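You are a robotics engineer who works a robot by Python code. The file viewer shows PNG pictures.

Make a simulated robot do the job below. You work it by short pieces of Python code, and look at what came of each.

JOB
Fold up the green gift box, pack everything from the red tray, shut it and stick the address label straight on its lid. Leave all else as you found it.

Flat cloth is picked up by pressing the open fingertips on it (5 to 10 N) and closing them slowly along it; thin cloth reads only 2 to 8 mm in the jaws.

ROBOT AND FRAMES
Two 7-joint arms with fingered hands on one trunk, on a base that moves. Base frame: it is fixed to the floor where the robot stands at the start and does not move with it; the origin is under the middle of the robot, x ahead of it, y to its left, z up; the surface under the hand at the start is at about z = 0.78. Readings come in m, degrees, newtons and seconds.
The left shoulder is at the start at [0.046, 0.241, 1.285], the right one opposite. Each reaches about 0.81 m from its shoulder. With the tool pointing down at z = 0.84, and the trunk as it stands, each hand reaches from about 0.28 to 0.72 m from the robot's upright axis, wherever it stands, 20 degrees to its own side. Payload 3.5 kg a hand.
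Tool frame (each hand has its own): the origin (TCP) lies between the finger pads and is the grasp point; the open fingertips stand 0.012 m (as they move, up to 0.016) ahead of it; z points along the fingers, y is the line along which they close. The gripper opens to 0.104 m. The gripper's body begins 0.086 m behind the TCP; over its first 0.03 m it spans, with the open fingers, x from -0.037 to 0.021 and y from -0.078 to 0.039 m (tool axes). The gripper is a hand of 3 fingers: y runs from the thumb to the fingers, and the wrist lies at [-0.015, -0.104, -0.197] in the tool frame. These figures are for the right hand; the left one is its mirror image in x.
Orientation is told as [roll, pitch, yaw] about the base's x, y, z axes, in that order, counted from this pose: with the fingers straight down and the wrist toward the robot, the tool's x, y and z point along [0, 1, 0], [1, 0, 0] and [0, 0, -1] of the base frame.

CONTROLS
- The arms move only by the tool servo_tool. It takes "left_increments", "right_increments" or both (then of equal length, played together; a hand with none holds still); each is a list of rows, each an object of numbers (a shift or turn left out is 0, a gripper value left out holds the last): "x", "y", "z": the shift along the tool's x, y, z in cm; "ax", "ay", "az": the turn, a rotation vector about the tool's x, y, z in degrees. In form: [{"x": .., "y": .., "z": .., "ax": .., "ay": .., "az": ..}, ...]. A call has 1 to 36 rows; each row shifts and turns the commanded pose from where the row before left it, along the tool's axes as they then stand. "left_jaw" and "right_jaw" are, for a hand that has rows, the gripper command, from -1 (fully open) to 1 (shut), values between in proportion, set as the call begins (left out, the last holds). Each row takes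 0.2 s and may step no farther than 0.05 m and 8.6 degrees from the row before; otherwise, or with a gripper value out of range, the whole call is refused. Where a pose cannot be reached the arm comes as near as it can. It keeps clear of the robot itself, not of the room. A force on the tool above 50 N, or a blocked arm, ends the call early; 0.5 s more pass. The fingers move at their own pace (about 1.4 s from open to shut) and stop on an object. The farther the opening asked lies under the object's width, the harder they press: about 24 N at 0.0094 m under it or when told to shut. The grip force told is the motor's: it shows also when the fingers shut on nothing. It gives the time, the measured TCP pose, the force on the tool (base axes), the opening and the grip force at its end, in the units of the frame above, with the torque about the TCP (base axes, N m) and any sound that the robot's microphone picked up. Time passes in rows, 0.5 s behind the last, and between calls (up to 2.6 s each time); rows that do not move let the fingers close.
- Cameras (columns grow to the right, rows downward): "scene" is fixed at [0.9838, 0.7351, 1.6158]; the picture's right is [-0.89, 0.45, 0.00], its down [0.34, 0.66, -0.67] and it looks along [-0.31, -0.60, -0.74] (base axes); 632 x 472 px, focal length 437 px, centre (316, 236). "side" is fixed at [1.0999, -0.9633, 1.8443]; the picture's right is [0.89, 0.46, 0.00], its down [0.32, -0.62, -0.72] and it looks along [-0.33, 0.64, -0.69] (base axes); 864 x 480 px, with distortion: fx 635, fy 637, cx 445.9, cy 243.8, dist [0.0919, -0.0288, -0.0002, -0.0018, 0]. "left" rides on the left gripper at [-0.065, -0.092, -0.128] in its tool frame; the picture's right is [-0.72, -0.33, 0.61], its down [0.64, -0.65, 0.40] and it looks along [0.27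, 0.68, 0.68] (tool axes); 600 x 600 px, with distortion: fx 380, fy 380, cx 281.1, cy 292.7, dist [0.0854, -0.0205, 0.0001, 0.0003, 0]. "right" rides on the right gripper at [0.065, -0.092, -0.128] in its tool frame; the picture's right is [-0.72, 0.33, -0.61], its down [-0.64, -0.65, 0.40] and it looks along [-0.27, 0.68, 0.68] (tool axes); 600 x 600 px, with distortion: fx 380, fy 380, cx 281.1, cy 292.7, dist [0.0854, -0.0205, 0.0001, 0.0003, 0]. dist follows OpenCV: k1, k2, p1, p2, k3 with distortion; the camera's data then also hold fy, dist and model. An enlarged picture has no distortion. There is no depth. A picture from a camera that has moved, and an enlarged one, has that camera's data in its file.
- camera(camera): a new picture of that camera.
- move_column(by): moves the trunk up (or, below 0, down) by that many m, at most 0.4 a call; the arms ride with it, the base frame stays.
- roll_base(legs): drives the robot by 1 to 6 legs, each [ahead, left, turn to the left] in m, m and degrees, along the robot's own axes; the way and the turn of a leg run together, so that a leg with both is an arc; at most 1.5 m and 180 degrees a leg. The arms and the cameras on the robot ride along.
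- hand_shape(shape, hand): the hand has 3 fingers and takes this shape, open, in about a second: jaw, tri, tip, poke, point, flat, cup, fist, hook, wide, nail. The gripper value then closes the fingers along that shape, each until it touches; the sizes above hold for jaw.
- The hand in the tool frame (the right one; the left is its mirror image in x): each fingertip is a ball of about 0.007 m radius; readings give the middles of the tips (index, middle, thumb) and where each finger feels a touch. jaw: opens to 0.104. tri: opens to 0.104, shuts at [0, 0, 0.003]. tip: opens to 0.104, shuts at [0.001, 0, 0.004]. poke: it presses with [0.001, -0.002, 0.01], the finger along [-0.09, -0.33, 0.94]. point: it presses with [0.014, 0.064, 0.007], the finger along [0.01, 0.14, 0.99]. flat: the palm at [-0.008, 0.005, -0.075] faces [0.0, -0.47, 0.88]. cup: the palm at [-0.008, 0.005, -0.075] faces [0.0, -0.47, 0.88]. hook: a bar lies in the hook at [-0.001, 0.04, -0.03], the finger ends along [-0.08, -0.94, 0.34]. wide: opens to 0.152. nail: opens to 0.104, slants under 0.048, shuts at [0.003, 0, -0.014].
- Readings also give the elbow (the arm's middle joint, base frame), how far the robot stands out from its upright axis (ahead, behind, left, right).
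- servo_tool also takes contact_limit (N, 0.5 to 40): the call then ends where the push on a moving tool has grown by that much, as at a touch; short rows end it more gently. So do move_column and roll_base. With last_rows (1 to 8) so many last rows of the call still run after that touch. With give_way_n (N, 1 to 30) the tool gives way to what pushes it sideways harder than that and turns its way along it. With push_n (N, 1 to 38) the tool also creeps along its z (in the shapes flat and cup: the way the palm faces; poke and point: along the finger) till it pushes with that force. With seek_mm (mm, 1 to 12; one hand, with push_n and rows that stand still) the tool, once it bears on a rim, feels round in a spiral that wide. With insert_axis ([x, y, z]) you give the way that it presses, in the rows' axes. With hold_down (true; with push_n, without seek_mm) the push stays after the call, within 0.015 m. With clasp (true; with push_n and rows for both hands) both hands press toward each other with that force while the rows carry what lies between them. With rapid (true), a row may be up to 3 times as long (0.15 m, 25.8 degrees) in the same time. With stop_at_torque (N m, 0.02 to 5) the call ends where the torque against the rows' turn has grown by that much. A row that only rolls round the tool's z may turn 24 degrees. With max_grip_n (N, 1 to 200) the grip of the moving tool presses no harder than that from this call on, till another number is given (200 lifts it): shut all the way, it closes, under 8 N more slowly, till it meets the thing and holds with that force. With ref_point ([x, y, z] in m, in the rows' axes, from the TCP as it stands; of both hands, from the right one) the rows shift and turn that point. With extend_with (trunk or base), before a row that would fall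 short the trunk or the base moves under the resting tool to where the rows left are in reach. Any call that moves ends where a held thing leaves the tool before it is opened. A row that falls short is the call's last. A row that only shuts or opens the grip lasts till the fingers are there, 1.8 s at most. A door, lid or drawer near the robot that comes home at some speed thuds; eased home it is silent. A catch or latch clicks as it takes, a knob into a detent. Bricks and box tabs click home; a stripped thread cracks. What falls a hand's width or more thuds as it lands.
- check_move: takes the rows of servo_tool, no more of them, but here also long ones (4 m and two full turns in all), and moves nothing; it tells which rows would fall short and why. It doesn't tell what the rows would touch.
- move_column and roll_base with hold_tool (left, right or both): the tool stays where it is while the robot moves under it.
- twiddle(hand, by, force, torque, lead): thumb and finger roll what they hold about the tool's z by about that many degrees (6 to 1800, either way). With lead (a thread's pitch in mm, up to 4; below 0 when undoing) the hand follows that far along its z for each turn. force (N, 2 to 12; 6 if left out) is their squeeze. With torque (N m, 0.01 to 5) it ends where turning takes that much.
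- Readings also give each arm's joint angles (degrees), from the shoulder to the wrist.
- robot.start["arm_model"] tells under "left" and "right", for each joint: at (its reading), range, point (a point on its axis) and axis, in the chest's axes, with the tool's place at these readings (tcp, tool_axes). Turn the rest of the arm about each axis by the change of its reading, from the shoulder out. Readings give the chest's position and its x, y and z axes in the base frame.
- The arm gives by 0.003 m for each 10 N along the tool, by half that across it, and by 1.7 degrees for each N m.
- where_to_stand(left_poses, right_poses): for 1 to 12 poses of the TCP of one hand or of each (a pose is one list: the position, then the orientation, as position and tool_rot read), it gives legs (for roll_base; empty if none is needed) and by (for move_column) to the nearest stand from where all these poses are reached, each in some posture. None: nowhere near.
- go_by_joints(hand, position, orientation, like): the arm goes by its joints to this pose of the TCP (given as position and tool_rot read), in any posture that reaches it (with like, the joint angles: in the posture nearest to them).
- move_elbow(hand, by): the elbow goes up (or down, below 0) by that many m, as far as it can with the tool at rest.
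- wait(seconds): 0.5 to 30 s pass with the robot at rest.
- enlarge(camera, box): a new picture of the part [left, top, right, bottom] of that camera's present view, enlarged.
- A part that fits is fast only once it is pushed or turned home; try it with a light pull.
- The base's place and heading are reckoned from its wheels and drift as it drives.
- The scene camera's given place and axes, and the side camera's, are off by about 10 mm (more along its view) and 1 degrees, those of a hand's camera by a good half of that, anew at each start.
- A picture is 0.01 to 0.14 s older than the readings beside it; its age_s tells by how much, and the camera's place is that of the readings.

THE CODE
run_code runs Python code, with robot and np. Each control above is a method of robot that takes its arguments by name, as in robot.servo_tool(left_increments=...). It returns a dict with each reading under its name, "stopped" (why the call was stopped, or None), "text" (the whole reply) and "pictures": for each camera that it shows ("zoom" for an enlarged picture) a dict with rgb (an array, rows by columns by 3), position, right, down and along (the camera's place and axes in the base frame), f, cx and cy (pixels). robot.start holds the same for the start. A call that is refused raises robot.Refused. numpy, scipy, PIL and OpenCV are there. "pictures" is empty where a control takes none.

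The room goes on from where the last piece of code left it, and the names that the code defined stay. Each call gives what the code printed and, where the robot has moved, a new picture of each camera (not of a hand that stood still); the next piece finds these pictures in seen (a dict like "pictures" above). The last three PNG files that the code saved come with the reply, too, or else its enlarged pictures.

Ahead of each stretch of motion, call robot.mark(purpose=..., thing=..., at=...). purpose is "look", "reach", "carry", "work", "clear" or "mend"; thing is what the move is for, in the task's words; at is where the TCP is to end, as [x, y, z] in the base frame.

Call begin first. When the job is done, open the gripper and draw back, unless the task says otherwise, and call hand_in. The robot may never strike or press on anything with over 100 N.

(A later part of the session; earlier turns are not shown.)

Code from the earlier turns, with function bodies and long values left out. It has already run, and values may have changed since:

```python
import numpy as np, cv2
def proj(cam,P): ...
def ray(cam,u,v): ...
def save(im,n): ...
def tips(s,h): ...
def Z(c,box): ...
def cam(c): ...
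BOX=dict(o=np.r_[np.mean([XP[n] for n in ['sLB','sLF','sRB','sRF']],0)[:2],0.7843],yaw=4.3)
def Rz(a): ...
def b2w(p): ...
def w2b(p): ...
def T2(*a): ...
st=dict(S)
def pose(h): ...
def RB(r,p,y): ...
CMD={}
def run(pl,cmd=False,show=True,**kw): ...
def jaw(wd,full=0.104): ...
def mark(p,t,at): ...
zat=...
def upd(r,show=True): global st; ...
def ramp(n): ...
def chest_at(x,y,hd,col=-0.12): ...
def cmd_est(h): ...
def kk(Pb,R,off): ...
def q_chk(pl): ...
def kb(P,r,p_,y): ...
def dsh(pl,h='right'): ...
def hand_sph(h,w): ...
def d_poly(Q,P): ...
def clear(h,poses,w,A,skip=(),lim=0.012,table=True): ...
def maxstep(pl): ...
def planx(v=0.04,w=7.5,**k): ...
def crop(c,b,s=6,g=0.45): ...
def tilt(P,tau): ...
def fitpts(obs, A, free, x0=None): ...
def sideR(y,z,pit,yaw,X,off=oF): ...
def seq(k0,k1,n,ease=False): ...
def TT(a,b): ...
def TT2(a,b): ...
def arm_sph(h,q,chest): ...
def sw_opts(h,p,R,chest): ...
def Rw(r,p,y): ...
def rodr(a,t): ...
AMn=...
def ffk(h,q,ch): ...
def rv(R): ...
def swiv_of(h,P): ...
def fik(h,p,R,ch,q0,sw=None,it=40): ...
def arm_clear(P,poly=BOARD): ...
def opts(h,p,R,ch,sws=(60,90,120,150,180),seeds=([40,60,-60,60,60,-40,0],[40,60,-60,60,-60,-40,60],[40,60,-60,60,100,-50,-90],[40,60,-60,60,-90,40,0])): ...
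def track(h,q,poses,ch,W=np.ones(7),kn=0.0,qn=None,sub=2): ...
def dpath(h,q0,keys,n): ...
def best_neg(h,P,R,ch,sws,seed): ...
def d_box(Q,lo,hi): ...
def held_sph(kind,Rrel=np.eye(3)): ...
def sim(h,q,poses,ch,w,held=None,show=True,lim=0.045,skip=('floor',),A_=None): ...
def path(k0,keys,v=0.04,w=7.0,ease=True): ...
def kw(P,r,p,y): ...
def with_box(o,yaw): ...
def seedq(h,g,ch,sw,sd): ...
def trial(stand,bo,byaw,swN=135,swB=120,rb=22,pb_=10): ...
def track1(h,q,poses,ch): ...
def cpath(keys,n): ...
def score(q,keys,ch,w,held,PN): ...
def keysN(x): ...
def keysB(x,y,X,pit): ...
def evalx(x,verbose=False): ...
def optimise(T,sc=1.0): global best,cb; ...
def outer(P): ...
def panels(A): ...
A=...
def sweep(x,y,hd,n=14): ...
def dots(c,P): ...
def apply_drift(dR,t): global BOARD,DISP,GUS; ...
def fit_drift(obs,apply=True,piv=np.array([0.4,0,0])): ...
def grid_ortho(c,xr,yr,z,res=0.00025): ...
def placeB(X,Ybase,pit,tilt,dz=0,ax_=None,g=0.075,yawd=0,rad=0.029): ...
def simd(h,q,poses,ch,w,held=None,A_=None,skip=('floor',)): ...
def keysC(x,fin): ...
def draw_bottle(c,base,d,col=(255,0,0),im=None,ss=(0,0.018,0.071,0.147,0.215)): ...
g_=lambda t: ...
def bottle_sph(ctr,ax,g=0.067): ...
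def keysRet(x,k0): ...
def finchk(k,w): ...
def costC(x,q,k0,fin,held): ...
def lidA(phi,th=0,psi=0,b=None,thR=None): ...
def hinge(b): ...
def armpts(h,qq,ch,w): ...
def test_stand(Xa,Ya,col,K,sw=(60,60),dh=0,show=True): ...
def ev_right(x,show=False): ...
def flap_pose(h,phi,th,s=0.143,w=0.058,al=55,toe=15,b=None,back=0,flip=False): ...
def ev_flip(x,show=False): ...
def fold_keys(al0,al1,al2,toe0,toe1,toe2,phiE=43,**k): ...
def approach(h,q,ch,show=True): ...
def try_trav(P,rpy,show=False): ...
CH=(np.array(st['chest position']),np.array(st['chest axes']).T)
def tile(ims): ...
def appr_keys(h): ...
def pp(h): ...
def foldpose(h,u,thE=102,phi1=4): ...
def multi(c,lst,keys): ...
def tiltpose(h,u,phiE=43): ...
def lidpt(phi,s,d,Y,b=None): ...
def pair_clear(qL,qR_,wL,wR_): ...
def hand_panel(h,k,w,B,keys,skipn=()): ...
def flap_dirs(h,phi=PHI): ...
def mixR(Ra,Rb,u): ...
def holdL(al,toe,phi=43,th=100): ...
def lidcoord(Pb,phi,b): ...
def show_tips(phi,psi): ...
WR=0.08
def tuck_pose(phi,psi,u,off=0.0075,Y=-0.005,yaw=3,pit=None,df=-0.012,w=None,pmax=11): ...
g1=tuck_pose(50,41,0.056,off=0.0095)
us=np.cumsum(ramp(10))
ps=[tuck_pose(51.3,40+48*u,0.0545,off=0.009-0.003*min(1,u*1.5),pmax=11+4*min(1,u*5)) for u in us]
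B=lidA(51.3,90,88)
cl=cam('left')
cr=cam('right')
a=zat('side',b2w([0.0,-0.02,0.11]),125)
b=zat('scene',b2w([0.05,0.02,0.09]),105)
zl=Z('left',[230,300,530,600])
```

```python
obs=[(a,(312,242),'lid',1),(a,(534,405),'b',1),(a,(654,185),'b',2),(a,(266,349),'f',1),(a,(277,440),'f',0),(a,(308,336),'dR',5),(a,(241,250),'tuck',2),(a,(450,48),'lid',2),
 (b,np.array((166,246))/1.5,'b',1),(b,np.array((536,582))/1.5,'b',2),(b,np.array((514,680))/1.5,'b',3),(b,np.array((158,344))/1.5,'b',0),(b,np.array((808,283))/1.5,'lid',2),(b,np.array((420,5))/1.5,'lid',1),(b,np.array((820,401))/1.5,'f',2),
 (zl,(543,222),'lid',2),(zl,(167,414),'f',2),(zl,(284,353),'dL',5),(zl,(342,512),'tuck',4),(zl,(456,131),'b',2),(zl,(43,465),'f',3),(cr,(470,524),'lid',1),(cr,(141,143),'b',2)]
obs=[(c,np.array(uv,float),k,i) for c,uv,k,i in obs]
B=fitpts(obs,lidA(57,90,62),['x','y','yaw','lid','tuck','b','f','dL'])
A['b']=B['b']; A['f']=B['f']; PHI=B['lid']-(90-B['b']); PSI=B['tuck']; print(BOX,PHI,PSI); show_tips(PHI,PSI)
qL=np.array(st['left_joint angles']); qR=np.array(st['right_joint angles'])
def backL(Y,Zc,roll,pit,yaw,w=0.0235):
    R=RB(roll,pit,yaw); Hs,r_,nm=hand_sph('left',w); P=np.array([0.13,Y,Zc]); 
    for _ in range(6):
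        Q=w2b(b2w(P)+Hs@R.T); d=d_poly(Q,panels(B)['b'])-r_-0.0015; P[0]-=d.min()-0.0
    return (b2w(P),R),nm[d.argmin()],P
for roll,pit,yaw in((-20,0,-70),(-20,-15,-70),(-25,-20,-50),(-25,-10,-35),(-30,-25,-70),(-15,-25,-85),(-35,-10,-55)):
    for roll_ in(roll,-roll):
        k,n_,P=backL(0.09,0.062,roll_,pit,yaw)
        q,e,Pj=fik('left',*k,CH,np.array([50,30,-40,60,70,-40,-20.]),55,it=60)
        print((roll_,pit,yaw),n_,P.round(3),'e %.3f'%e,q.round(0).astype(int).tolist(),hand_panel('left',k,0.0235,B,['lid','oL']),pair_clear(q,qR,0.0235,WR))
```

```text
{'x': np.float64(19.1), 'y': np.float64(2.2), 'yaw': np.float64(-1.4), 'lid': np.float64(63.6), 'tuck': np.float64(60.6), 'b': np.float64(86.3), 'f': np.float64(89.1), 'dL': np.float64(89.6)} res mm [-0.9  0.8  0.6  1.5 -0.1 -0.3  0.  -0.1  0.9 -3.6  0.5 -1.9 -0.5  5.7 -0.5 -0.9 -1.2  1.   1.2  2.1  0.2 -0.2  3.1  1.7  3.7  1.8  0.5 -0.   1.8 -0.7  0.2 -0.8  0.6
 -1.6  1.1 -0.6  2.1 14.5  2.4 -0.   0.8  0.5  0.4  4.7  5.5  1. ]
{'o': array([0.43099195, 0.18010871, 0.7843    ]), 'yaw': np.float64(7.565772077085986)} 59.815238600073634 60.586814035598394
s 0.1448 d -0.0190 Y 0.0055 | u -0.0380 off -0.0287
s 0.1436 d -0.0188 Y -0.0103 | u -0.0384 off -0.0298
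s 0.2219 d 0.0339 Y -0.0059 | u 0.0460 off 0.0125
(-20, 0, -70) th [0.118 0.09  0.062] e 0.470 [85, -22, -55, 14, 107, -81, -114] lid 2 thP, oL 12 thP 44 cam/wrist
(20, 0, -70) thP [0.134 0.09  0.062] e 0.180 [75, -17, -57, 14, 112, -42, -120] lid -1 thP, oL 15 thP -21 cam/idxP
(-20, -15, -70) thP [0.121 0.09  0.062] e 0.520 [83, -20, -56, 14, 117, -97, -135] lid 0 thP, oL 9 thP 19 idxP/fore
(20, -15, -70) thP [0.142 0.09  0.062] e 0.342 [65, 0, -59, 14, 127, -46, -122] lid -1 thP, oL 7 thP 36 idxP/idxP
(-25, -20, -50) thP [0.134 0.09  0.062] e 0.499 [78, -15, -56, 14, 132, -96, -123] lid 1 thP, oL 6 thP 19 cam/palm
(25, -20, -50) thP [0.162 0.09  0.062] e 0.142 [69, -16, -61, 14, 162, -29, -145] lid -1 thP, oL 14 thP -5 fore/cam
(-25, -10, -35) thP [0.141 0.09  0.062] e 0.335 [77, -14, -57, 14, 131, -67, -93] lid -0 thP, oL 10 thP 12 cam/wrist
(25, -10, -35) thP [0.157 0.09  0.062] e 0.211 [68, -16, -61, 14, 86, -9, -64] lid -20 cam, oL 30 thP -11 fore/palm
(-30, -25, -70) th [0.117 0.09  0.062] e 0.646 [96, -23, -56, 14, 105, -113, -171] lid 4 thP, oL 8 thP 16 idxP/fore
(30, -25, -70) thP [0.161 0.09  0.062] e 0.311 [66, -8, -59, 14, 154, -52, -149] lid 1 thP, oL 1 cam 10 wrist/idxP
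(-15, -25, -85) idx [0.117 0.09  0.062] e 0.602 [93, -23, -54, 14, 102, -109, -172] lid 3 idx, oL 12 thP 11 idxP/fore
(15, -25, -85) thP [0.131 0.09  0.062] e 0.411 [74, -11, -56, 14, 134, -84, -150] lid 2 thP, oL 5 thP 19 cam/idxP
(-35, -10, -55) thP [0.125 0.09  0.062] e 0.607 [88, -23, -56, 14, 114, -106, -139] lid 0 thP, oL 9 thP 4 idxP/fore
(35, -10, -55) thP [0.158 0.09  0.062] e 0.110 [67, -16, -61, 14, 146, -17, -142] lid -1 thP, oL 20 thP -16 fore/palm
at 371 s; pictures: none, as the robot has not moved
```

```python
x0_,y0_,h0_=st['robot x, y, heading']
def stand_fwd(dx,dy=0,dh=0,col=0):
    d=Rz(h0_)@np.array([dx,dy,0]); return chest_at(x0_+d[0],y0_+d[1],h0_+dh,col),(x0_+d[0],y0_+d[1],h0_+dh)
def ride(h,q,dx,dy=0,dh=0,hold=False,n=5):
    k=ffk(h,q,CH)[:2]
    if not hold: return np.array(q,float)
    for u in np.linspace(0,1,n+1)[1:]:
        q=fik(h,*k,stand_fwd(dx*u,dy*u,dh*u)[0],q)[0]
    return q
for dx in(0.09,0.12):
    ch,xyh=stand_fwd(dx); qR2=ride('right',qR,dx,hold=True); print('dx',dx,np.round(xyh,3),'right',qR2.round(0))
    kl=ffk('left',qL,ch)[:2]; print('  left rides to',w2b(kl[0]).round(3),hand_panel('left',kl,0.0235,B,['lid','tuck','oL','dL']))
    qq=qR2
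    for phi,psi in((60,80),(60,105),(70,105)):
        k=tuck_pose(phi,psi,0.048,df=-0.008); qq=track('right',qq,[k],ch,sub=3)[-1][0]
    print('  right at entry',qq.round(0))
    for roll,pit,yaw in((10,0,-75),(20,0,-70),(20,10,-85),(25,0,-90),(15,-10,-90),(0,0,-80),(10,10,-60),(0,15,-45)):
        k,n_,P=backL(0.09,0.062,roll,pit,yaw)
        best_=None
        for sw in(50,80,110):
            q,e,Pj=fik('left',*k,ch,np.array([55,45,-60,60,40,-30,30.]),sw,it=60)
            if best_ is None or e<best_[1]-1e-4: best_=(q,e,sw,np.linalg.norm(Pj[5]-Pj[1]))
        q,e,sw,_=best_; wr=k[0]+k[1]@np.array([0.015,-0.104,-0.197])
        print('  ',(roll,pit,yaw),n_,P.round(3),'reach %.3f e %.3f'%(np.linalg.norm(wr-ffk('left',qL,ch)[2][1]),e),q.round(0).astype(int).tolist(),hand_panel('left',k,0.0235,B,['lid','oL']))
```

```text
dx 0.09 [-0.031  0.074 13.4  ] right [  51.   14.  -77.  114.    8. -101.   80.]
  left rides to [-0.026  0.209  0.132] lid 50 thP, tuck 54 thP, oL 61 th, dL 45 thP
  right at entry [ 47.  15. -87. 105. -10. -92.  88.]
   (10, 0, -75) thP [0.125 0.09  0.062] reach 0.584 e 0.018 [66, -2, -53, 14, 87, -53, -92] lid -1 thP, oL 12 thP
   (20, 0, -70) thP [0.134 0.09  0.062] reach 0.560 e 0.000 [55, 9, -54, 44, 68, -43, -68] lid -1 thP, oL 15 thP
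   (20, 10, -85) idxP [0.123 0.09  0.062] reach 0.568 e 0.000 [59, 5, -55, 38, 67, -53, -82] lid -1 idxP, oL 16 thP
   (25, 0, -90) thP [0.126 0.09  0.062] reach 0.568 e 0.000 [56, 9, -53, 37, 84, -50, -102] lid -1 thP, oL 10 thP
   (15, -10, -90) thP [0.123 0.09  0.062] reach 0.601 e 0.120 [68, -3, -51, 14, 106, -63, -124] lid -0 thP, oL 7 thP
   (0, 0, -80) th [0.117 0.09  0.062] reach 0.615 e 0.091 [75, -12, -51, 14, 93, -62, -106] lid -1 thP, oL 11 thP
   (10, 10, -60) th [0.126 0.09  0.062] reach 0.577 e 0.000 [63, 0, -56, 28, 62, -51, -53] lid 0 th, oL 20 thP
   (0, 15, -45) th [0.128 0.09  0.062] reach 0.602 e 0.120 [72, -12, -85, 14, 98, -51, -48] lid -0 th, oL 26 thP
dx 0.12 [-0.002  0.081 13.4  ] right [  49.   14.  -80.  119.    6. -105.   83.]
  left rides to [0.003 0.212 0.132] lid 49 thP, tuck 59 thB, oL 63 th, dL 48 thP
  right at entry [ 45.  15. -90. 110. -12. -97.  90.]
   (10, 0, -75) thP [0.125 0.09  0.062] reach 0.558 e 0.000 [55, 11, -53, 45, 75, -54, -71] lid -1 thP, oL 12 thP
   (20, 0, -70) thP [0.134 0.09  0.062] reach 0.533 e 0.000 [49, 14, -54, 59, 60, -45, -57] lid -1 thP, oL 15 thP
   (20, 10, -85) idxP [0.123 0.09  0.062] reach 0.541 e 0.000 [53, 11, -55, 55, 61, -56, -72] lid -1 idxP, oL 16 thP
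   (25, 0, -90) thP [0.126 0.09  0.062] reach 0.542 e 0.000 [50, 15, -52, 55, 77, -50, -90] lid -1 thP, oL 10 thP
   (15, -10, -90) thP [0.123 0.09  0.062] reach 0.575 e 0.000 [57, 9, -51, 31, 97, -60, -106] lid -0 thP, oL 7 thP
   (0, 0, -80) th [0.117 0.09  0.062] reach 0.588 e 0.045 [67, -3, -53, 14, 89, -64, -93] lid -1 thP, oL 11 thP
   (10, 10, -60) th [0.126 0.09  0.062] reach 0.551 e 0.000 [56, 8, -56, 50, 54, -56, -40] lid 0 th, oL 20 thP
   (0, 15, -45) th [0.128 0.09  0.062] reach 0.575 e 0.000 [77, 2, -115, 31, 114, -42, -27] lid -0 th, oL 26 thP
at 371 s; pictures: none, as the robot has not moved
```

```python
kR0=pose('right')
mark('reach','back of the green gift box',kR0[0])
r=upd(robot.roll_base(legs=[[0.11,0,0]],hold_tool='right'))
print(st['robot x, y, heading'],pose('right')[0]-kR0[0],st.get('right_touch'),Rz(-BOX['yaw'])@np.array(st['right_contact_force']))
CH=(np.array(st['chest position']),np.array(st['chest axes']).T)
cl=cam('left'); cr=cam('right'); a=zat('side',b2w([0.0,-0.02,0.11]),125); b=zat('scene',b2w([0.03,0.05,0.11]),115)
TT=np.vstack([tips(st,'left'),tips(st,'right')])
def md(c,lst,keys,P):
    c2=dict(c); im=multi(c,lst,keys).copy()
    for u in proj(c,P): cv2.circle(im,(int(u[0]),int(u[1])),2,(255,0,0),-1)
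    return im
KS=['lid','tuck','f','o','b']
save(md(a,[(B,(255,255,0))],['lid','tuck','o'],TT),'a.png'); save(md(b,[(B,(255,255,0))],['lid','tuck','o'],TT),'b.png'); save(tile([multi(c,[(B,(255,255,0))],['lid','tuck','o']) for c in(cl,cr)]),'c.png')
```

```text
t 374.7 stopped: None
  left [0.398, 0.3892, 0.9197] box [-0.0052  0.2116  0.1354] [-65.4, 11.9, 73.5] F [0.0, 0.1, -0.2] w 0.0235 g 0.0 q [-5.0, 28.0, -26.6, 116.0, -29.0, -49.4, 142.6]
  right [0.3746, 0.1671, 0.9533] box [-0.0576 -0.0055  0.169 ] [0.5, -5.1, 12.1] F [-2.7, 0.9, 1.7] w 0.0803 g 0.1 q [48.9, 14.9, -78.8, 117.4, 5.7, -103.7, 81.6]
   right_touch [None, None, [-0.0002, -0.0468, 0.0087]]
[-0.0067, 0.0778, 13.2] [ 0.0021 -0.0015 -0.0014] [None, None, [-0.0002, -0.0468, 0.0087]] [-2.557997    1.24765834  1.7       ]
at 375 s; pictures: scene, left, side, a.png, b.png, c.png
```

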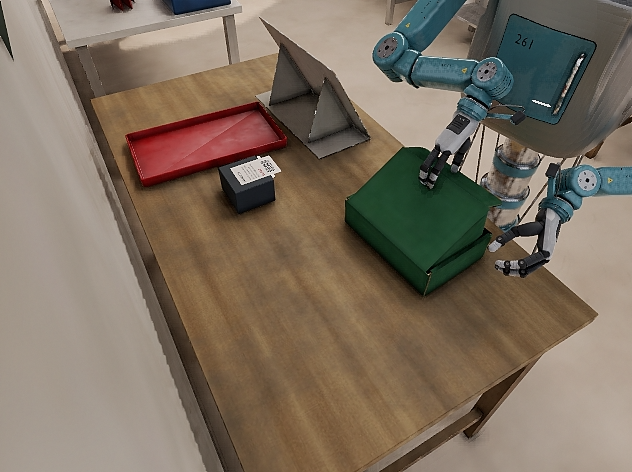

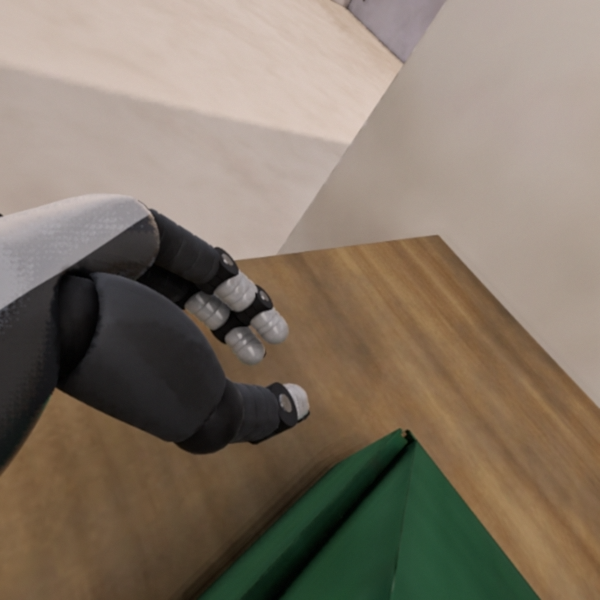

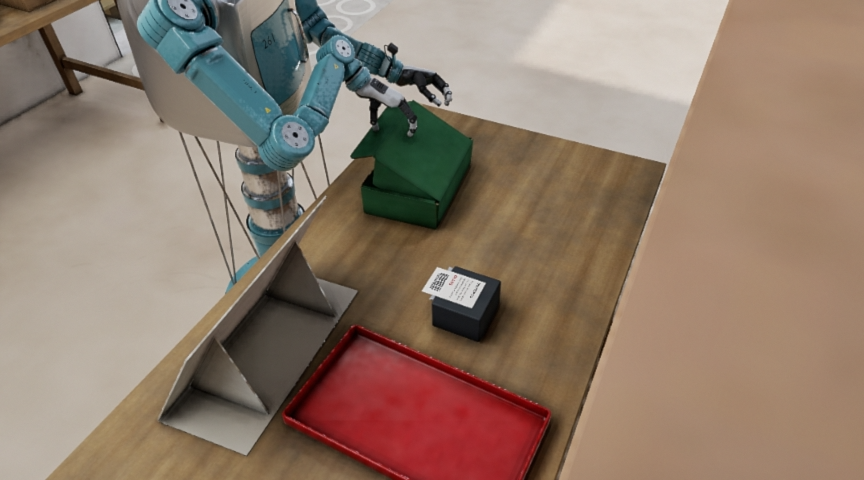

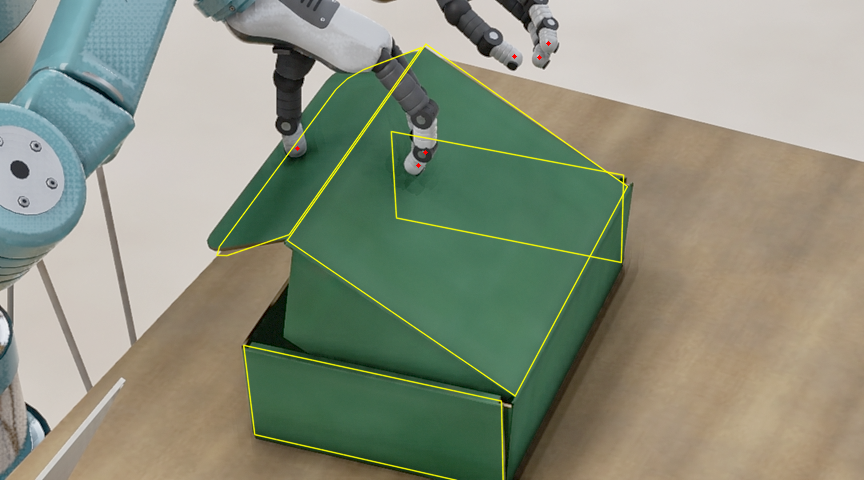

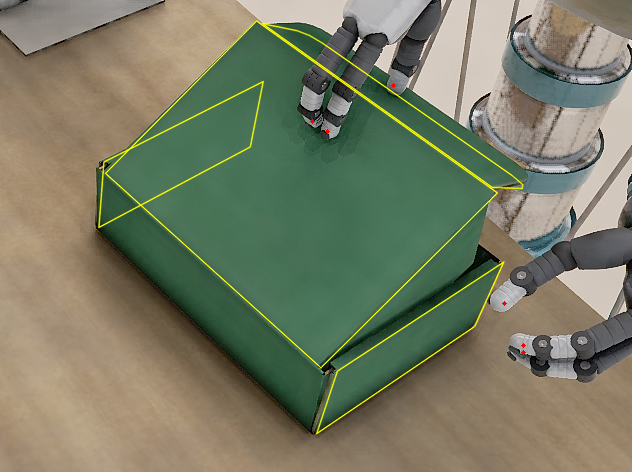

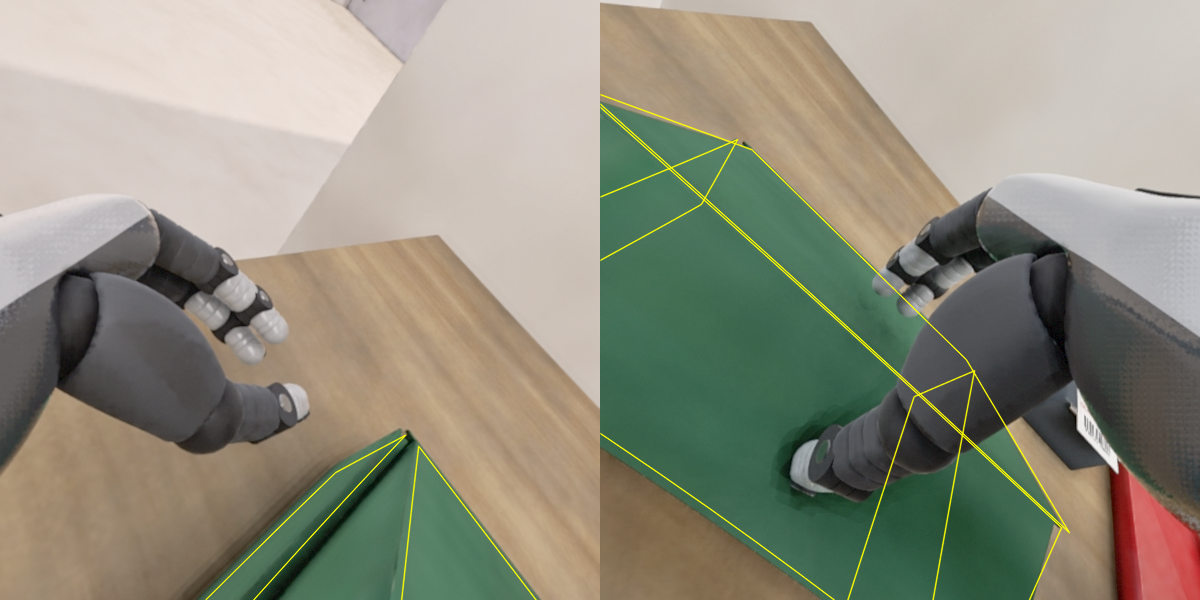

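```python
qL=np.array(st['left_joint angles']); qR=np.array(st['right_joint angles']); WL=0.10
B=lidA(60.5,90,58)
k0=pose('left')
def tryback(roll,pit,yaw,Y=0.108,Zc=0.058,verbose=False):
    k,n_,P=backL(Y,Zc,roll,pit,yaw,w=WL); g=(k[0]+Rz(BOX['yaw'])@np.array([0.003,0,0]),k[1])
    keys=[(b2w([0.02,0.255,0.16]),mixR(k0[1],g[1],0.3)),(b2w([0.11,0.215,0.16]),mixR(k0[1],g[1],0.72)),(b2w(P+[0.012,0.02,0.065]),mixR(k0[1],g[1],0.97)),(b2w(P+[0.012,0.002,0.015]),g[1]),g]
    ps=path(k0,keys,v=0.03,w=7.5); o=track('left',qL,ps,CH)
    mg=min(np.minimum(q-AMn['left']['lo'],AMn['left']['hi']-q).min() for q,_,_ in o)
    print((roll,pit,yaw),n_,P.round(3),'n',len(ps),'err %.3f mg %.0f'%(max(e for *_,e in o),mg),o[-1][0].round(0).astype(int).tolist(),hand_panel('left',g,WL,B,['lid','oL','b']),pair_clear(o[-1][0],qR,WL,WR),w2b(g[0]+g[1]@np.array([-0.006,0.057,0.003])).round(3))
    if verbose:
        for kk_,(q,_,e) in zip(ps,o): print('   ',w2b(kk_[0]).round(3),hand_panel('left',kk_,WL,B,['lid','tuck','oL','b','dL']),pair_clear(q,qR,WL,WR),q.round(0).astype(int).tolist())
    return ps
for c_ in((15,0,-70),(12,5,-60),(10,10,-50),(20,0,-80),(8,8,-65)): tryback(*c_)
```

```text
(15, 0, -70) idx [0.101 0.108 0.058] n 30 err 0.000 mg 10 [86, 15, -135, 61, -16, 12, 90] lid 3 idx, oL 5 thP, b 3 idx 102 palm/idx [0.119 0.053 0.054]
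(12, 5, -60) idx [0.088 0.108 0.058] n 29 err 0.067 mg 0 [93, 7, -147, 66, -9, 5, 106] lid -2 cam, oL 1 thP, b 3 idx 87 wrist/idxP [0.115 0.057 0.049]
(10, 10, -50) idx [0.078 0.108 0.058] n 28 err 0.000 mg 27 [77, 19, -110, 67, 72, -33, 1] lid -7 thP, oL -4 th, b 3 idx 76 cam/idx [0.113 0.062 0.044]
(20, 0, -80) idx [0.113 0.108 0.058] n 32 err 0.000 mg 28 [75, 19, -111, 54, -50, 23, 94] lid 3 idx, oL 8 thP, b 3 idx 105 palm/idx [0.122 0.051 0.053]
(8, 8, -65) idx [0.092 0.108 0.058] n 30 err 0.022 mg 0 [90, 6, -147, 56, -15, 19, 108] lid 3 idx, oL 5 th, b 3 idx 103 palm/idx [0.113 0.055 0.046]
at 375 s; pictures: none, as the robot has not moved
```

```python
def tryback(roll,pit,yaw,v1,v2,Y=0.118,Zc=0.058,verbose=False):
    k,n_,P=backL(Y,Zc,roll,pit,yaw,w=WL); g=(k[0]+Rz(BOX['yaw'])@np.array([0.003,0,0]),k[1])
    keys=[kb([0.03,0.25,0.15],*v1),kb([0.11,0.215,0.15],*v2),(b2w(P+[0.012,0.02,0.06]),mixR(RB(*v2),g[1],0.9)),(b2w(P+[0.012,0.002,0.015]),g[1]),g]
    ps=path(k0,keys,v=0.035,w=8); o=track('left',qL,ps,CH)
    mg=min(np.minimum(q-AMn['left']['lo'],AMn['left']['hi']-q).min() for q,_,_ in o)
    print((roll,pit,yaw),v1,v2,n_,P.round(3),'n',len(ps),'err %.3f mg %.0f'%(max(e for *_,e in o),mg),'q6max %.0f'%max(q[5] for q,_,_ in o),o[-1][0].round(0).astype(int).tolist(),hand_panel('left',g,WL,B,['lid','oL','b']))
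    if verbose:
        for kk_,(q,_,e) in zip(ps,o): print('   ',w2b(kk_[0]).round(3),hand_panel('left',kk_,WL,B,['lid','tuck','oL','b','dL']),pair_clear(q,qR,WL,WR),q.round(0).astype(int).tolist())
    return ps
for v1,v2 in(((-40,10,30),(-5,5,-35)),((-45,15,25),(-10,10,-40)),((-35,20,25),(0,15,-40))):
    for c_ in((18,0,-76),(15,5,-70)): tryback(*c_,v1,v2)
ps=tryback(18,0,-76,(-40,10,30),(-5,5,-35),verbose=True)
```

```text
(18, 0, -76) (-40, 10, 30) (-5, 5, -35) idx [0.108 0.118 0.058] n 33 err 0.000 mg 28 q6max -38 [57, 22, -72, 57, 85, -40, -68] lid 3 idx, oL 16 thP, b 3 idx
(15, 5, -70) (-40, 10, 30) (-5, 5, -35) idx [0.101 0.118 0.058] n 32 err 0.000 mg 28 q6max -38 [60, 21, -77, 60, 76, -41, -50] lid 2 idx, oL 13 thP, b 3 idx
(18, 0, -76) (-45, 15, 25) (-10, 10, -40) idx [0.108 0.118 0.058] n 34 err 0.000 mg 28 q6max -29 [58, 22, -73, 57, 86, -39, -68] lid 3 idx, oL 16 thP, b 3 idx
(15, 5, -70) (-45, 15, 25) (-10, 10, -40) idx [0.101 0.118 0.058] n 33 err 0.000 mg 28 q6max -29 [61, 21, -79, 60, 77, -41, -50] lid 2 idx, oL 13 thP, b 3 idx
(18, 0, -76) (-35, 20, 25) (0, 15, -40) idx [0.108 0.118 0.058] n 35 err 0.000 mg 27 q6max -42 [55, 21, -66, 57, 81, -42, -69] lid 3 idx, oL 16 thP, b 3 idx
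(15, 5, -70) (-35, 20, 25) (0, 15, -40) idx [0.101 0.118 0.058] n 34 err 0.000 mg 27 q6max -42 [57, 20, -71, 60, 72, -44, -51] lid 2 idx, oL 13 thP, b 3 idx
(18, 0, -76) (-40, 10, 30) (-5, 5, -35) idx [0.108 0.118 0.058] n 33 err 0.000 mg 28 q6max -38 [57, 22, -72, 57, 85, -40, -68] lid 3 idx, oL 16 thP, b 3 idx
    [-0.003  0.215  0.137] lid 23 th, tuck 42 thP, oL 57 th, b 138 th, dL 22 th 101 cam/cam [-4, 31, -27, 116, -25, -49, 140]
    [-0.002  0.219  0.138] lid 27 th, tuck 47 thP, oL 60 th, b 139 th, dL 27 th 108 cam/cam [-2, 34, -28, 116, -21, -49, 138]
    [0.001 0.223 0.139] lid 32 th, tuck 53 thP, oL 62 th, b 141 th, dL 31 th 114 cam/cam [0, 37, -28, 116, -17, -48, 136]
    [0.003 0.227 0.141] lid 37 th, tuck 57 th, oL 66 th, b 142 th, dL 37 th 122 cam/cam [2, 40, -29, 116, -12, -47, 134]
    [0.006 0.231 0.142] lid 43 th, tuck 62 th, oL 69 th, b 144 th, dL 42 th 130 cam/cam [4, 44, -31, 116, -7, -46, 131]
    [0.009 0.235 0.144] lid 49 th, tuck 67 th, oL 74 th, b 146 th, dL 49 th 138 cam/cam [7, 47, -33, 115, -1, -45, 127]
    [0.012 0.24  0.146] lid 55 th, tuck 73 th, oL 79 th, b 148 idx, dL 55 th 147 cam/cam [11, 51, -36, 114, 5, -43, 123]
    [0.016 0.244 0.147] lid 62 th, tuck 79 th, oL 84 th, b 147 idx, dL 62 th 157 cam/cam [16, 54, -39, 113, 13, -41, 117]
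    [0.021 0.247 0.149] lid 69 th, tuck 85 th, oL 90 th, b 146 idx, dL 69 th 166 cam/cam [22, 57, -44, 110, 22, -40, 110]
    [0.025 0.25  0.15 ] lid 75 th, tuck 91 th, oL 95 th, b 143 idx, dL 75 th 175 cam/cam [29, 58, -49, 107, 32, -39, 100]
    [0.031 0.25  0.15 ] lid 80 th, tuck 96 th, oL 99 th, b 137 idx, dL 80 th 182 cam/cam [36, 58, -53, 104, 42, -39, 89]
    [0.037 0.249 0.15 ] lid 84 th, tuck 101 th, oL 100 th, b 131 idx, dL 84 th 182 cam/cam [40, 58, -57, 101, 48, -38, 78]
    [0.045 0.247 0.15 ] lid 88 th, tuck 107 th, oL 102 th, b 125 idx, dL 88 th 184 cam/cam [45, 57, -60, 98, 54, -38, 66]
    [0.054 0.244 0.15 ] lid 92 th, tuck 114 th, oL 104 th, b 118 idx, dL 92 th 185 cam/cam [49, 55, -63, 94, 61, -38, 54]
    [0.063 0.241 0.15 ] lid 96 th, tuck 122 th, oL 106 th, b 111 idx, dL 96 th 187 cam/cam [53, 52, -65, 89, 67, -39, 41]
    [0.074 0.237 0.15 ] lid 100 th, tuck 130 th, oL 102 idx, b 104 idx, dL 100 th 190 cam/cam [56, 49, -66, 85, 72, -42, 29]
    [0.084 0.233 0.15 ] lid 103 idx, tuck 139 th, oL 96 idx, b 98 idx, dL 103 idx 193 cam/cam [59, 46, -68, 80, 75, -44, 18]
    [0.093 0.228 0.15 ] lid 97 idx, tuck 147 th, oL 92 idx, b 92 idx, dL 97 idx 195 cam/cam [62, 42, -68, 75, 78, -47, 7]
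    [0.101 0.223 0.15 ] lid 91 idx, tuck 147 cam, oL 87 idx, b 87 idx, dL 91 idx 195 cam/palm [64, 39, -69, 71, 80, -50, -2]
    [0.107 0.218 0.15 ] lid 85 idx, tuck 146 cam, oL 82 idx, b 82 idx, dL 86 idx 194 cam/palm [66, 36, -70, 67, 81, -52, -10]
    [0.111 0.213 0.15 ] lid 80 idx, tuck 144 cam, oL 78 idx, b 77 idx, dL 80 idx 193 cam/palm [67, 34, -71, 65, 82, -53, -18]
    [0.115 0.204 0.148] lid 74 idx, tuck 136 cam, oL 74 idx, b 72 idx, dL 74 idx 190 cam/palm [67, 33, -71, 66, 82, -52, -25]
    [0.117 0.192 0.145] lid 67 idx, tuck 127 cam, oL 69 idx, b 67 idx, dL 67 idx 186 cam/palm [66, 32, -71, 66, 82, -51, -31]
    [0.118 0.179 0.141] lid 61 idx, tuck 117 cam, oL 65 idx, b 62 idx, dL 62 idx 174 palm/idxP [66, 31, -71, 66, 83, -49, -36]
    [0.119 0.167 0.136] lid 56 idx, tuck 107 cam, oL 64 idx, b 56 idx, dL 58 idx 160 palm/idxP [65, 30, -71, 66, 83, -48, -42]
    [0.12  0.156 0.13 ] lid 49 idx, tuck 98 cam, oL 64 idx, b 50 idx, dL 57 idx 147 palm/idxP [64, 29, -72, 66, 83, -47, -47]
    [0.12  0.147 0.125] lid 43 idx, tuck 90 cam, oL 60 th, b 43 idx, dL 57 idx 136 palm/idxP [64, 28, -72, 65, 83, -46, -52]
    [0.12  0.139 0.119] lid 36 idx, tuck 84 cam, oL 52 th, b 37 idx, dL 58 idx 128 palm/idxP [63, 27, -72, 65, 84, -45, -56]
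    [0.12  0.131 0.106] lid 26 idx, tuck 74 cam, oL 40 th, b 27 idx, dL 49 th 121 palm/idxP [62, 25, -72, 63, 84, -44, -60]
    [0.12  0.126 0.093] lid 20 idx, tuck 66 cam, oL 31 th, b 20 idx, dL 41 th 119 palm/idxP [61, 24, -72, 60, 85, -43, -63]
    [0.12  0.122 0.08 ] lid 16 idx, tuck 61 cam, oL 26 th, b 16 idx, dL 35 thP 118 palm/idx [60, 22, -72, 58, 86, -42, -66]
    [0.119 0.119 0.068] lid 11 idx, tuck 57 cam, oL 20 thP, b 11 idx, dL 29 thP 115 palm/idx [59, 21, -72, 56, 86, -41, -69]
    [0.111 0.118 0.058] lid 3 idx, tuck 52 cam, oL 16 thP, b 3 idx, dL 24 thP 110 palm/idx [57, 22, -72, 57, 85, -40, -68]
at 375 s; pictures: none, as the robot has not moved
```

```python
psL=ps
print(q_chk({'left':psL}))
mark('reach','back of the green gift box',psL[-1][0])
r=run({'left':psL},left_jaw=jaw(WL),max_grip_n=200)
for h in('left','right'): print(h,st.get(h+'_touch'),Rz(-BOX['yaw'])@np.array(st[h+'_contact_force']))
cl=cam('left'); cr=cam('right'); a=zat('side',b2w([0.02,0.0,0.10]),125); b=zat('scene',b2w([0.05,0.05,0.09]),100)
TT=np.vstack([tips(st,'left'),tips(st,'right')])
save(md(a,[(B,(255,255,0))],['lid','tuck'],TT),'a.png'); save(md(b,[(B,(255,255,0))],['lid','tuck'],TT),'b.png'); save(tile([multi(c,[(B,(255,255,0))],['lid','tuck']) for c in(cl,cr)]),'c.png')
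```

```text
every row is in reach
t 381.7 stopped: None
  left [0.5278, 0.3131, 0.846] box [0.1135 0.1191 0.0617] [17.9, -0.4, -68.2] F [2.2, 1.7, 4.0] w 0.096 g 0.1 q [57.0, 21.9, -70.6, 58.0, 84.2, -40.2, -67.6]
  right [0.373, 0.169, 0.9544] box [-0.0589 -0.0034  0.1701] [0.5, -4.8, 12.0] F [-2.1, -0.3, 2.6] w 0.0797 g 0.0 q [49.0, 14.8, -78.6, 117.5, 5.9, -104.0, 81.5]
   left_touch [[-0.0121, 0.0496, -0.0228], None, None]
   right_touch [None, None, [-0.0008, -0.0477, 0.0082]]
   left joints allow a turn about the tool's z of [30.0, -110.0]
left [[-0.0121, 0.0496, -0.0228], None, None] [2.4046768  1.39553914 4.        ]
right [None, None, [-0.0008, -0.0477, 0.0082]] [-2.12121745 -0.02089344  2.6       ]
at 382 s; pictures: scene, left, side, a.png, b.png, c.png
```

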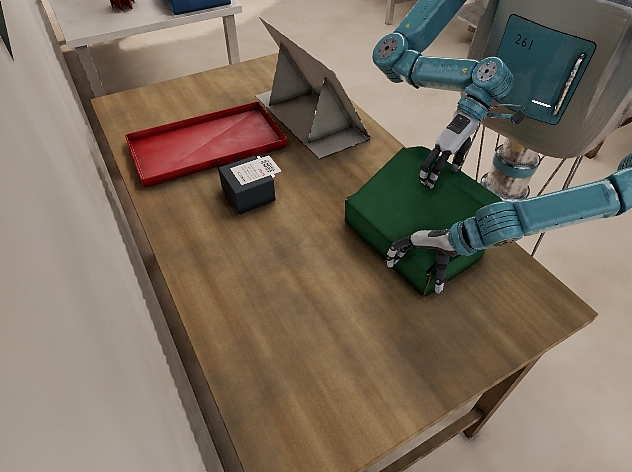

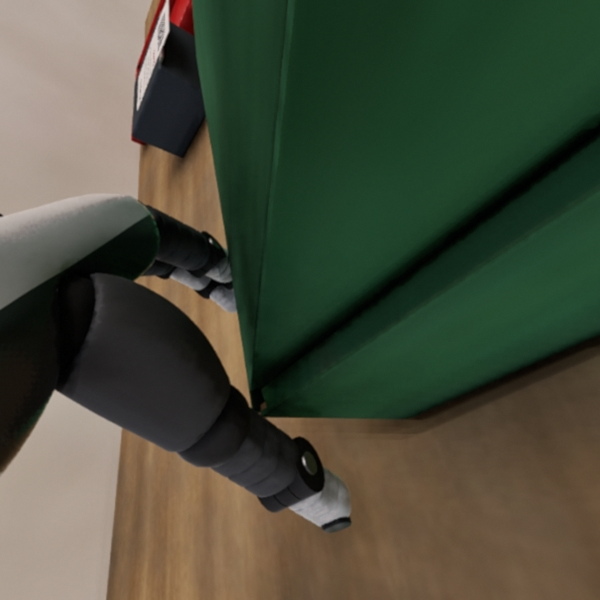

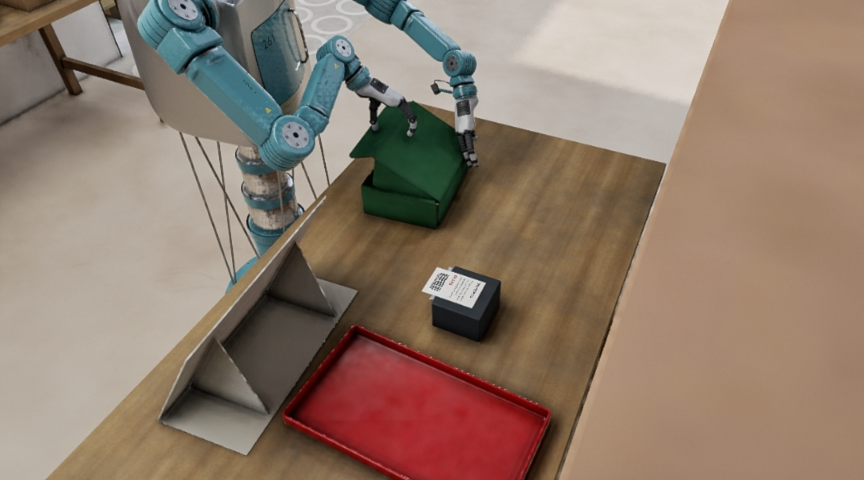

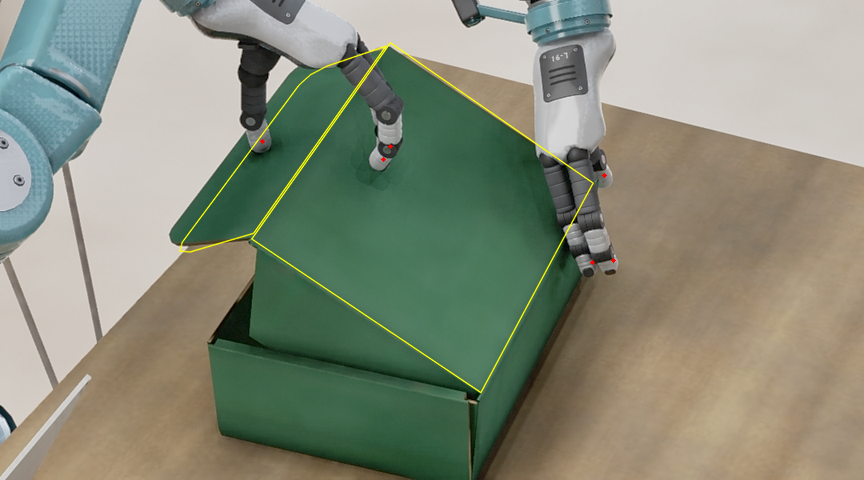

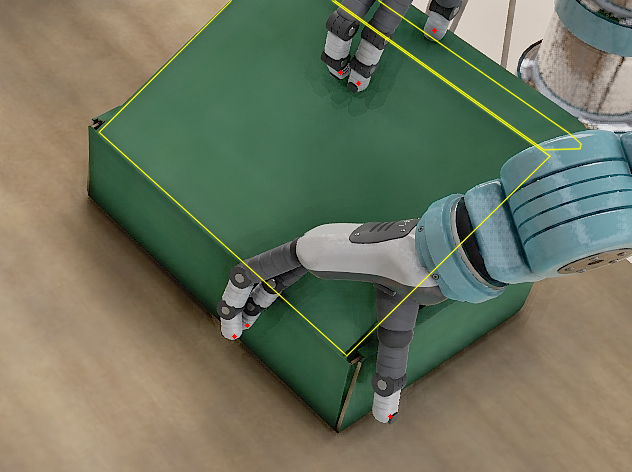

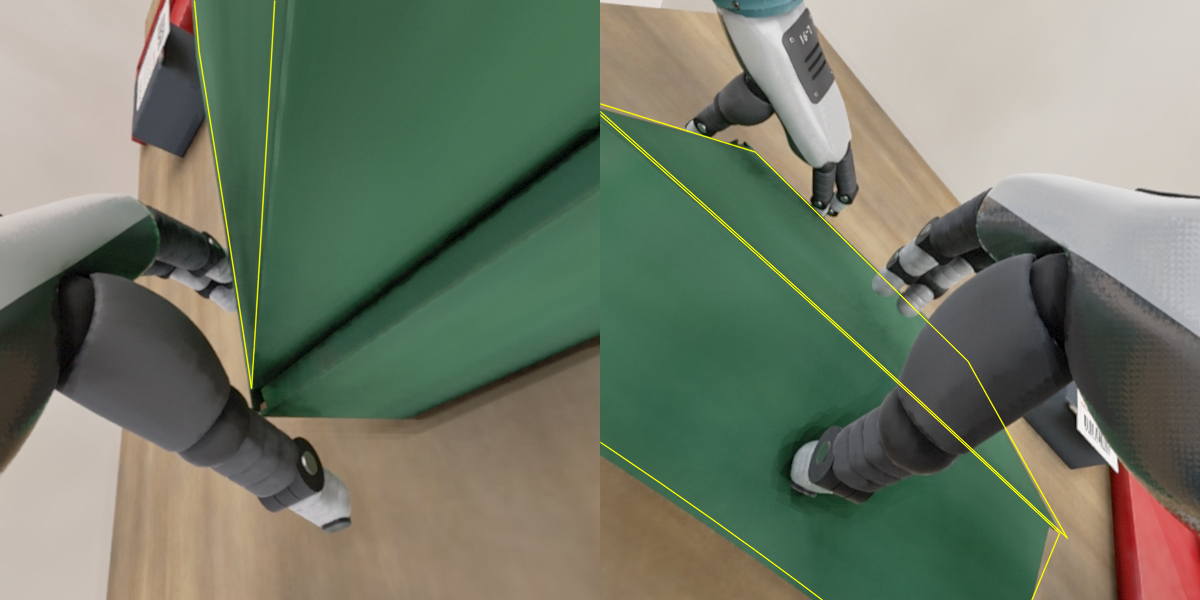

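```python
obs=[(a,(249,242),'lid',1),(a,(477,398),'b',1),(a,(208,343),'f',1),(a,(219,434),'f',0),(a,(250,339),'dR',5),(a,(174,241),'tuck',2),(a,(385,48),'lid',2),
 (b,(93,125),'b',1),(b,(355,362),'b',2),(b,(338,431),'b',3),(b,(89,195),'b',0),(cr,(453,531),'lid',1),(cr,(141,143),'b',2),(cl,(259,408),'b',2)]
obs=[(c,np.array(uv,float),k,i) for c,uv,k,i in obs]
B=fitpts(obs,lidA(62,90,53),['x','y','yaw','lid','tuck','b'])
A['b']=B['b']; PHI=B['lid']-(90-B['b']); PSI=B['tuck']; print(BOX,PHI,PSI); show_tips(PHI,PSI)
print(w2b(CMD['right'][0]),w2b(pose('right')[0]),w2b(cmd_est('right')[0]))
save(multi(a,[(B,(255,255,0))],['lid','tuck']),'a.png'); save(multi(cr,[(B,(255,255,0))],['lid','tuck']),'b.png')
```

```text
{'x': np.float64(0.3), 'y': np.float64(-0.1), 'yaw': np.float64(0.3), 'lid': np.float64(65.5), 'tuck': np.float64(46.2), 'b': np.float64(86.7)} res mm [-0.4  1.4  0.1  1.4  0.6 -0.2  1.4 -3.7  0.7 -3.  -4.1  0.5  0.4 -0.5 -0.7  1.6  0.8  1.1  0.4 -1.2  1.9  1.5  2.4  6.5  3.6  1.3 -0.4  0.3]
{'o': array([0.43128426, 0.17998538, 0.7843    ]), 'yaw': np.float64(7.818363912044103)} 62.20965243753632 46.20985324568564
s 0.1429 d -0.0251 Y 0.0059 | u -0.0497 off -0.0155
s 0.1419 d -0.0249 Y -0.0100 | u -0.0503 off -0.0164
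s 0.2232 d 0.0247 Y -0.0072 | u 0.0418 off 0.0080
[-0.05764697 -0.00275573  0.16929114] [-0.05923684 -0.00295468  0.1701    ] [-0.05888428 -0.0029468   0.16929648]
at 382 s; pictures: a.png, b.png
```

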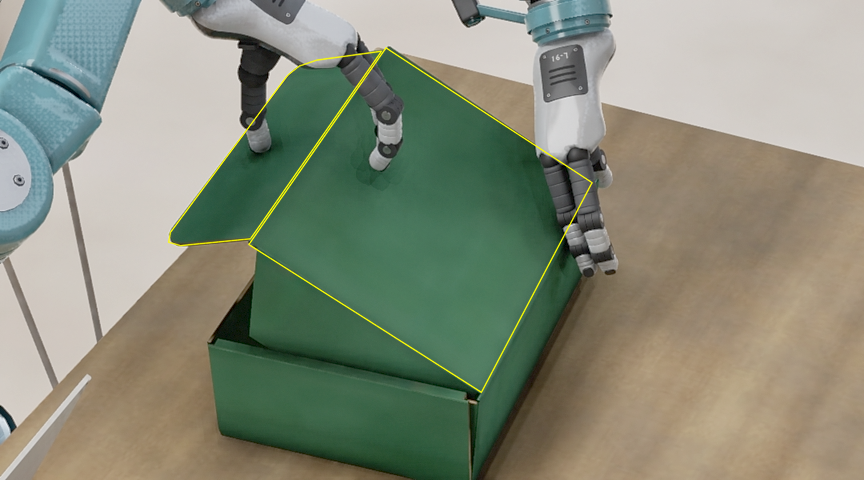

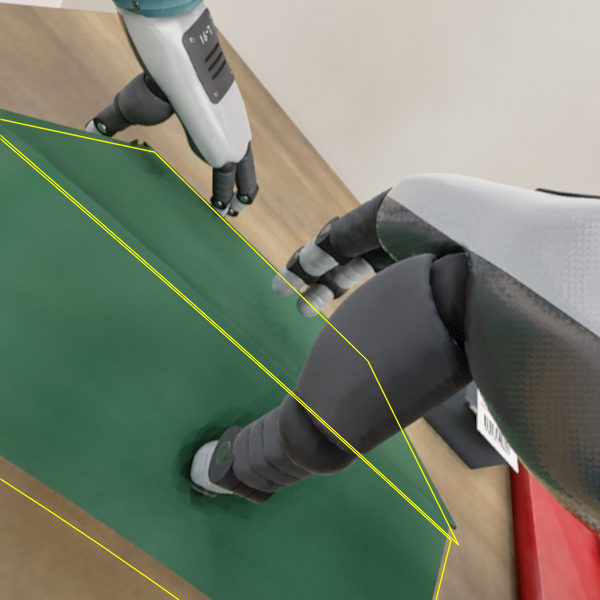

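```python
def edgeXZ(obs):
    M_=[];v_=[]
    for c,uv in obs:
        d=Rz(-BOX['yaw'])@ray(c,*uv); o=w2b(c['position']); n=np.array([-d[2],d[0]]); n/=np.linalg.norm(n); M_.append(n); v_.append(n@o[[0,2]])
    M_=np.array(M_); v_=np.array(v_); x=np.linalg.lstsq(M_,v_,rcond=None)[0]; return x,((M_@x-v_)*1000).round(1),np.degrees(np.arctan2(M_[:,1],M_[:,0])).round(0)
a2=zat('side',b2w([-0.10,-0.03,0.16]),50); zr=Z('right',[0,380,220,600]); b2=zat('scene',b2w([-0.09,-0.06,0.16]),45)
save(multi(a2,[],[]),'a.png'); save(multi(zr,[],[]),'b.png'); save(multi(b2,[],[]),'c.png')
```

```text
at 382 s; pictures: a.png, b.png, c.png
```

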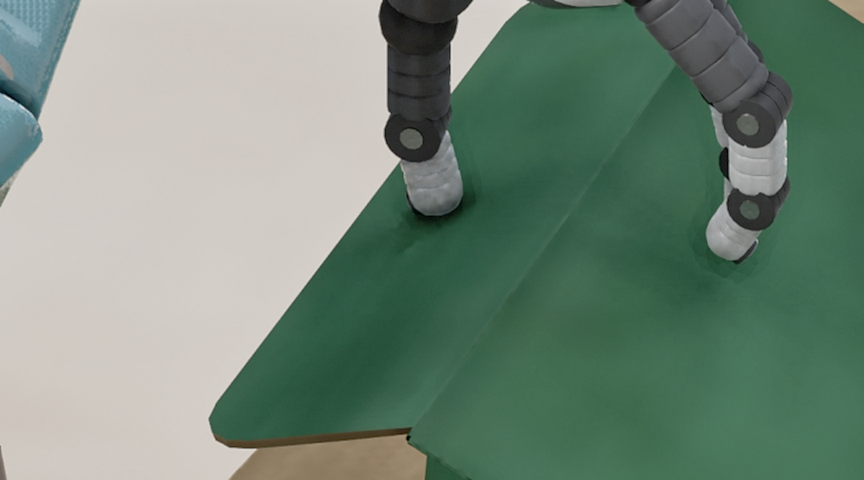

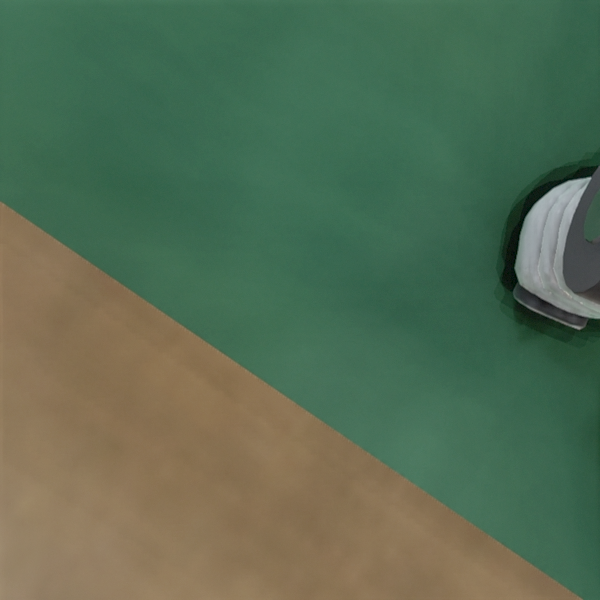

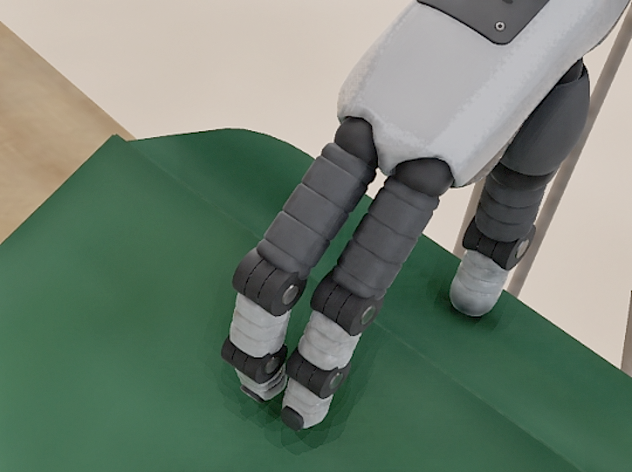

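```python
tip,res,ang=edgeXZ([(a2,(300,294)),(a2,(230,384)),(zr,(0,201)),(zr,(583,600)),(b2,(630,379)),(b2,(440,245))]); print(tip,res,ang)
cz=T2((a2,409,438),(b2,116,136)); print(w2b(cz))
czr=T2((cr,453,529),(b2,116,136),(a2,409,438)); print(w2b(czr))
c_=w2b(czr)[[0,2]]; h_=hinge(A['b'])[[0,2]]; d=c_-h_; ph=np.degrees(np.arctan2(-d[0],d[1])); e=tip-c_; print('L',np.linalg.norm(d),'phi',ph,'tuck len',np.linalg.norm(e),'psi',np.degrees(np.arctan2(-e[0],e[1]))-ph)
th=w2b(tips(st,'right'))[2][[0,2]]; e/=np.linalg.norm(e); print('thumb u',(th-c_)@e,'off',(th-c_)@np.array([e[1],-e[0]]))
```

```text
[-0.13290115  0.14948133] [ 0.6  1.2  0.  -0.5 -1.3 -0.2] [-34. -34.  13.  13. -49. -49.]
[-0.0625962  -0.1319993   0.17086957]
[-0.06127129 -0.13014089  0.17037966]
L 0.18613356310698329 phi 61.42996519059564 tuck len 0.0746162010808033 psi 44.83487427663192
thumb u 0.04558741708334482 off 0.006214064851207072
at 382 s; pictures: none, as the robot has not moved
```

```python
us=np.cumsum(ramp(10))
ps=[tuck_pose(61.0,46+60*u,0.0445-0.005*u,off=0.0065-0.0035*min(1,u*1.5),Y=-0.006,yaw=4,pmax=-4+5*min(1,u*4),df=-0.013) for u in us]
o=track('right',st['right_joint angles'],ps,CH); print([q[5].round(0) for q,_,_ in o],max(e for *_,e in o), maxstep({'right':ps}))
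print(w2b(ps[0][0]),w2b(CMD['right'][0]),q_chk({'right':ps}))
print(sim('right',st['right_joint angles'],ps,CH,WR,A_=lidA(61,90,106)))
```

```text
[np.float64(-104.0), np.float64(-104.0), np.float64(-102.0), np.float64(-101.0), np.float64(-100.0), np.float64(-98.0), np.float64(-97.0), np.float64(-96.0), np.float64(-95.0), np.float64(-95.0)] 7.054333709787497e-16 {'right_increments': (np.float64(0.8), np.float64(2.44))}
[-0.05934431 -0.00268376  0.17041263] [-0.05764697 -0.00275573  0.16929114] every row is in reach
  n 10 q [49, 15, -78, 108, 7, -95, 80] sw 55 | board 93@9upper, lid 5@3idx, tuck -5@9th, joint 11@0q6
[ 49.14332224  15.03832833 -78.0619836  108.24840477   6.85812937 -95.26514617  80.04245865]
at 382 s; pictures: scene, side
```

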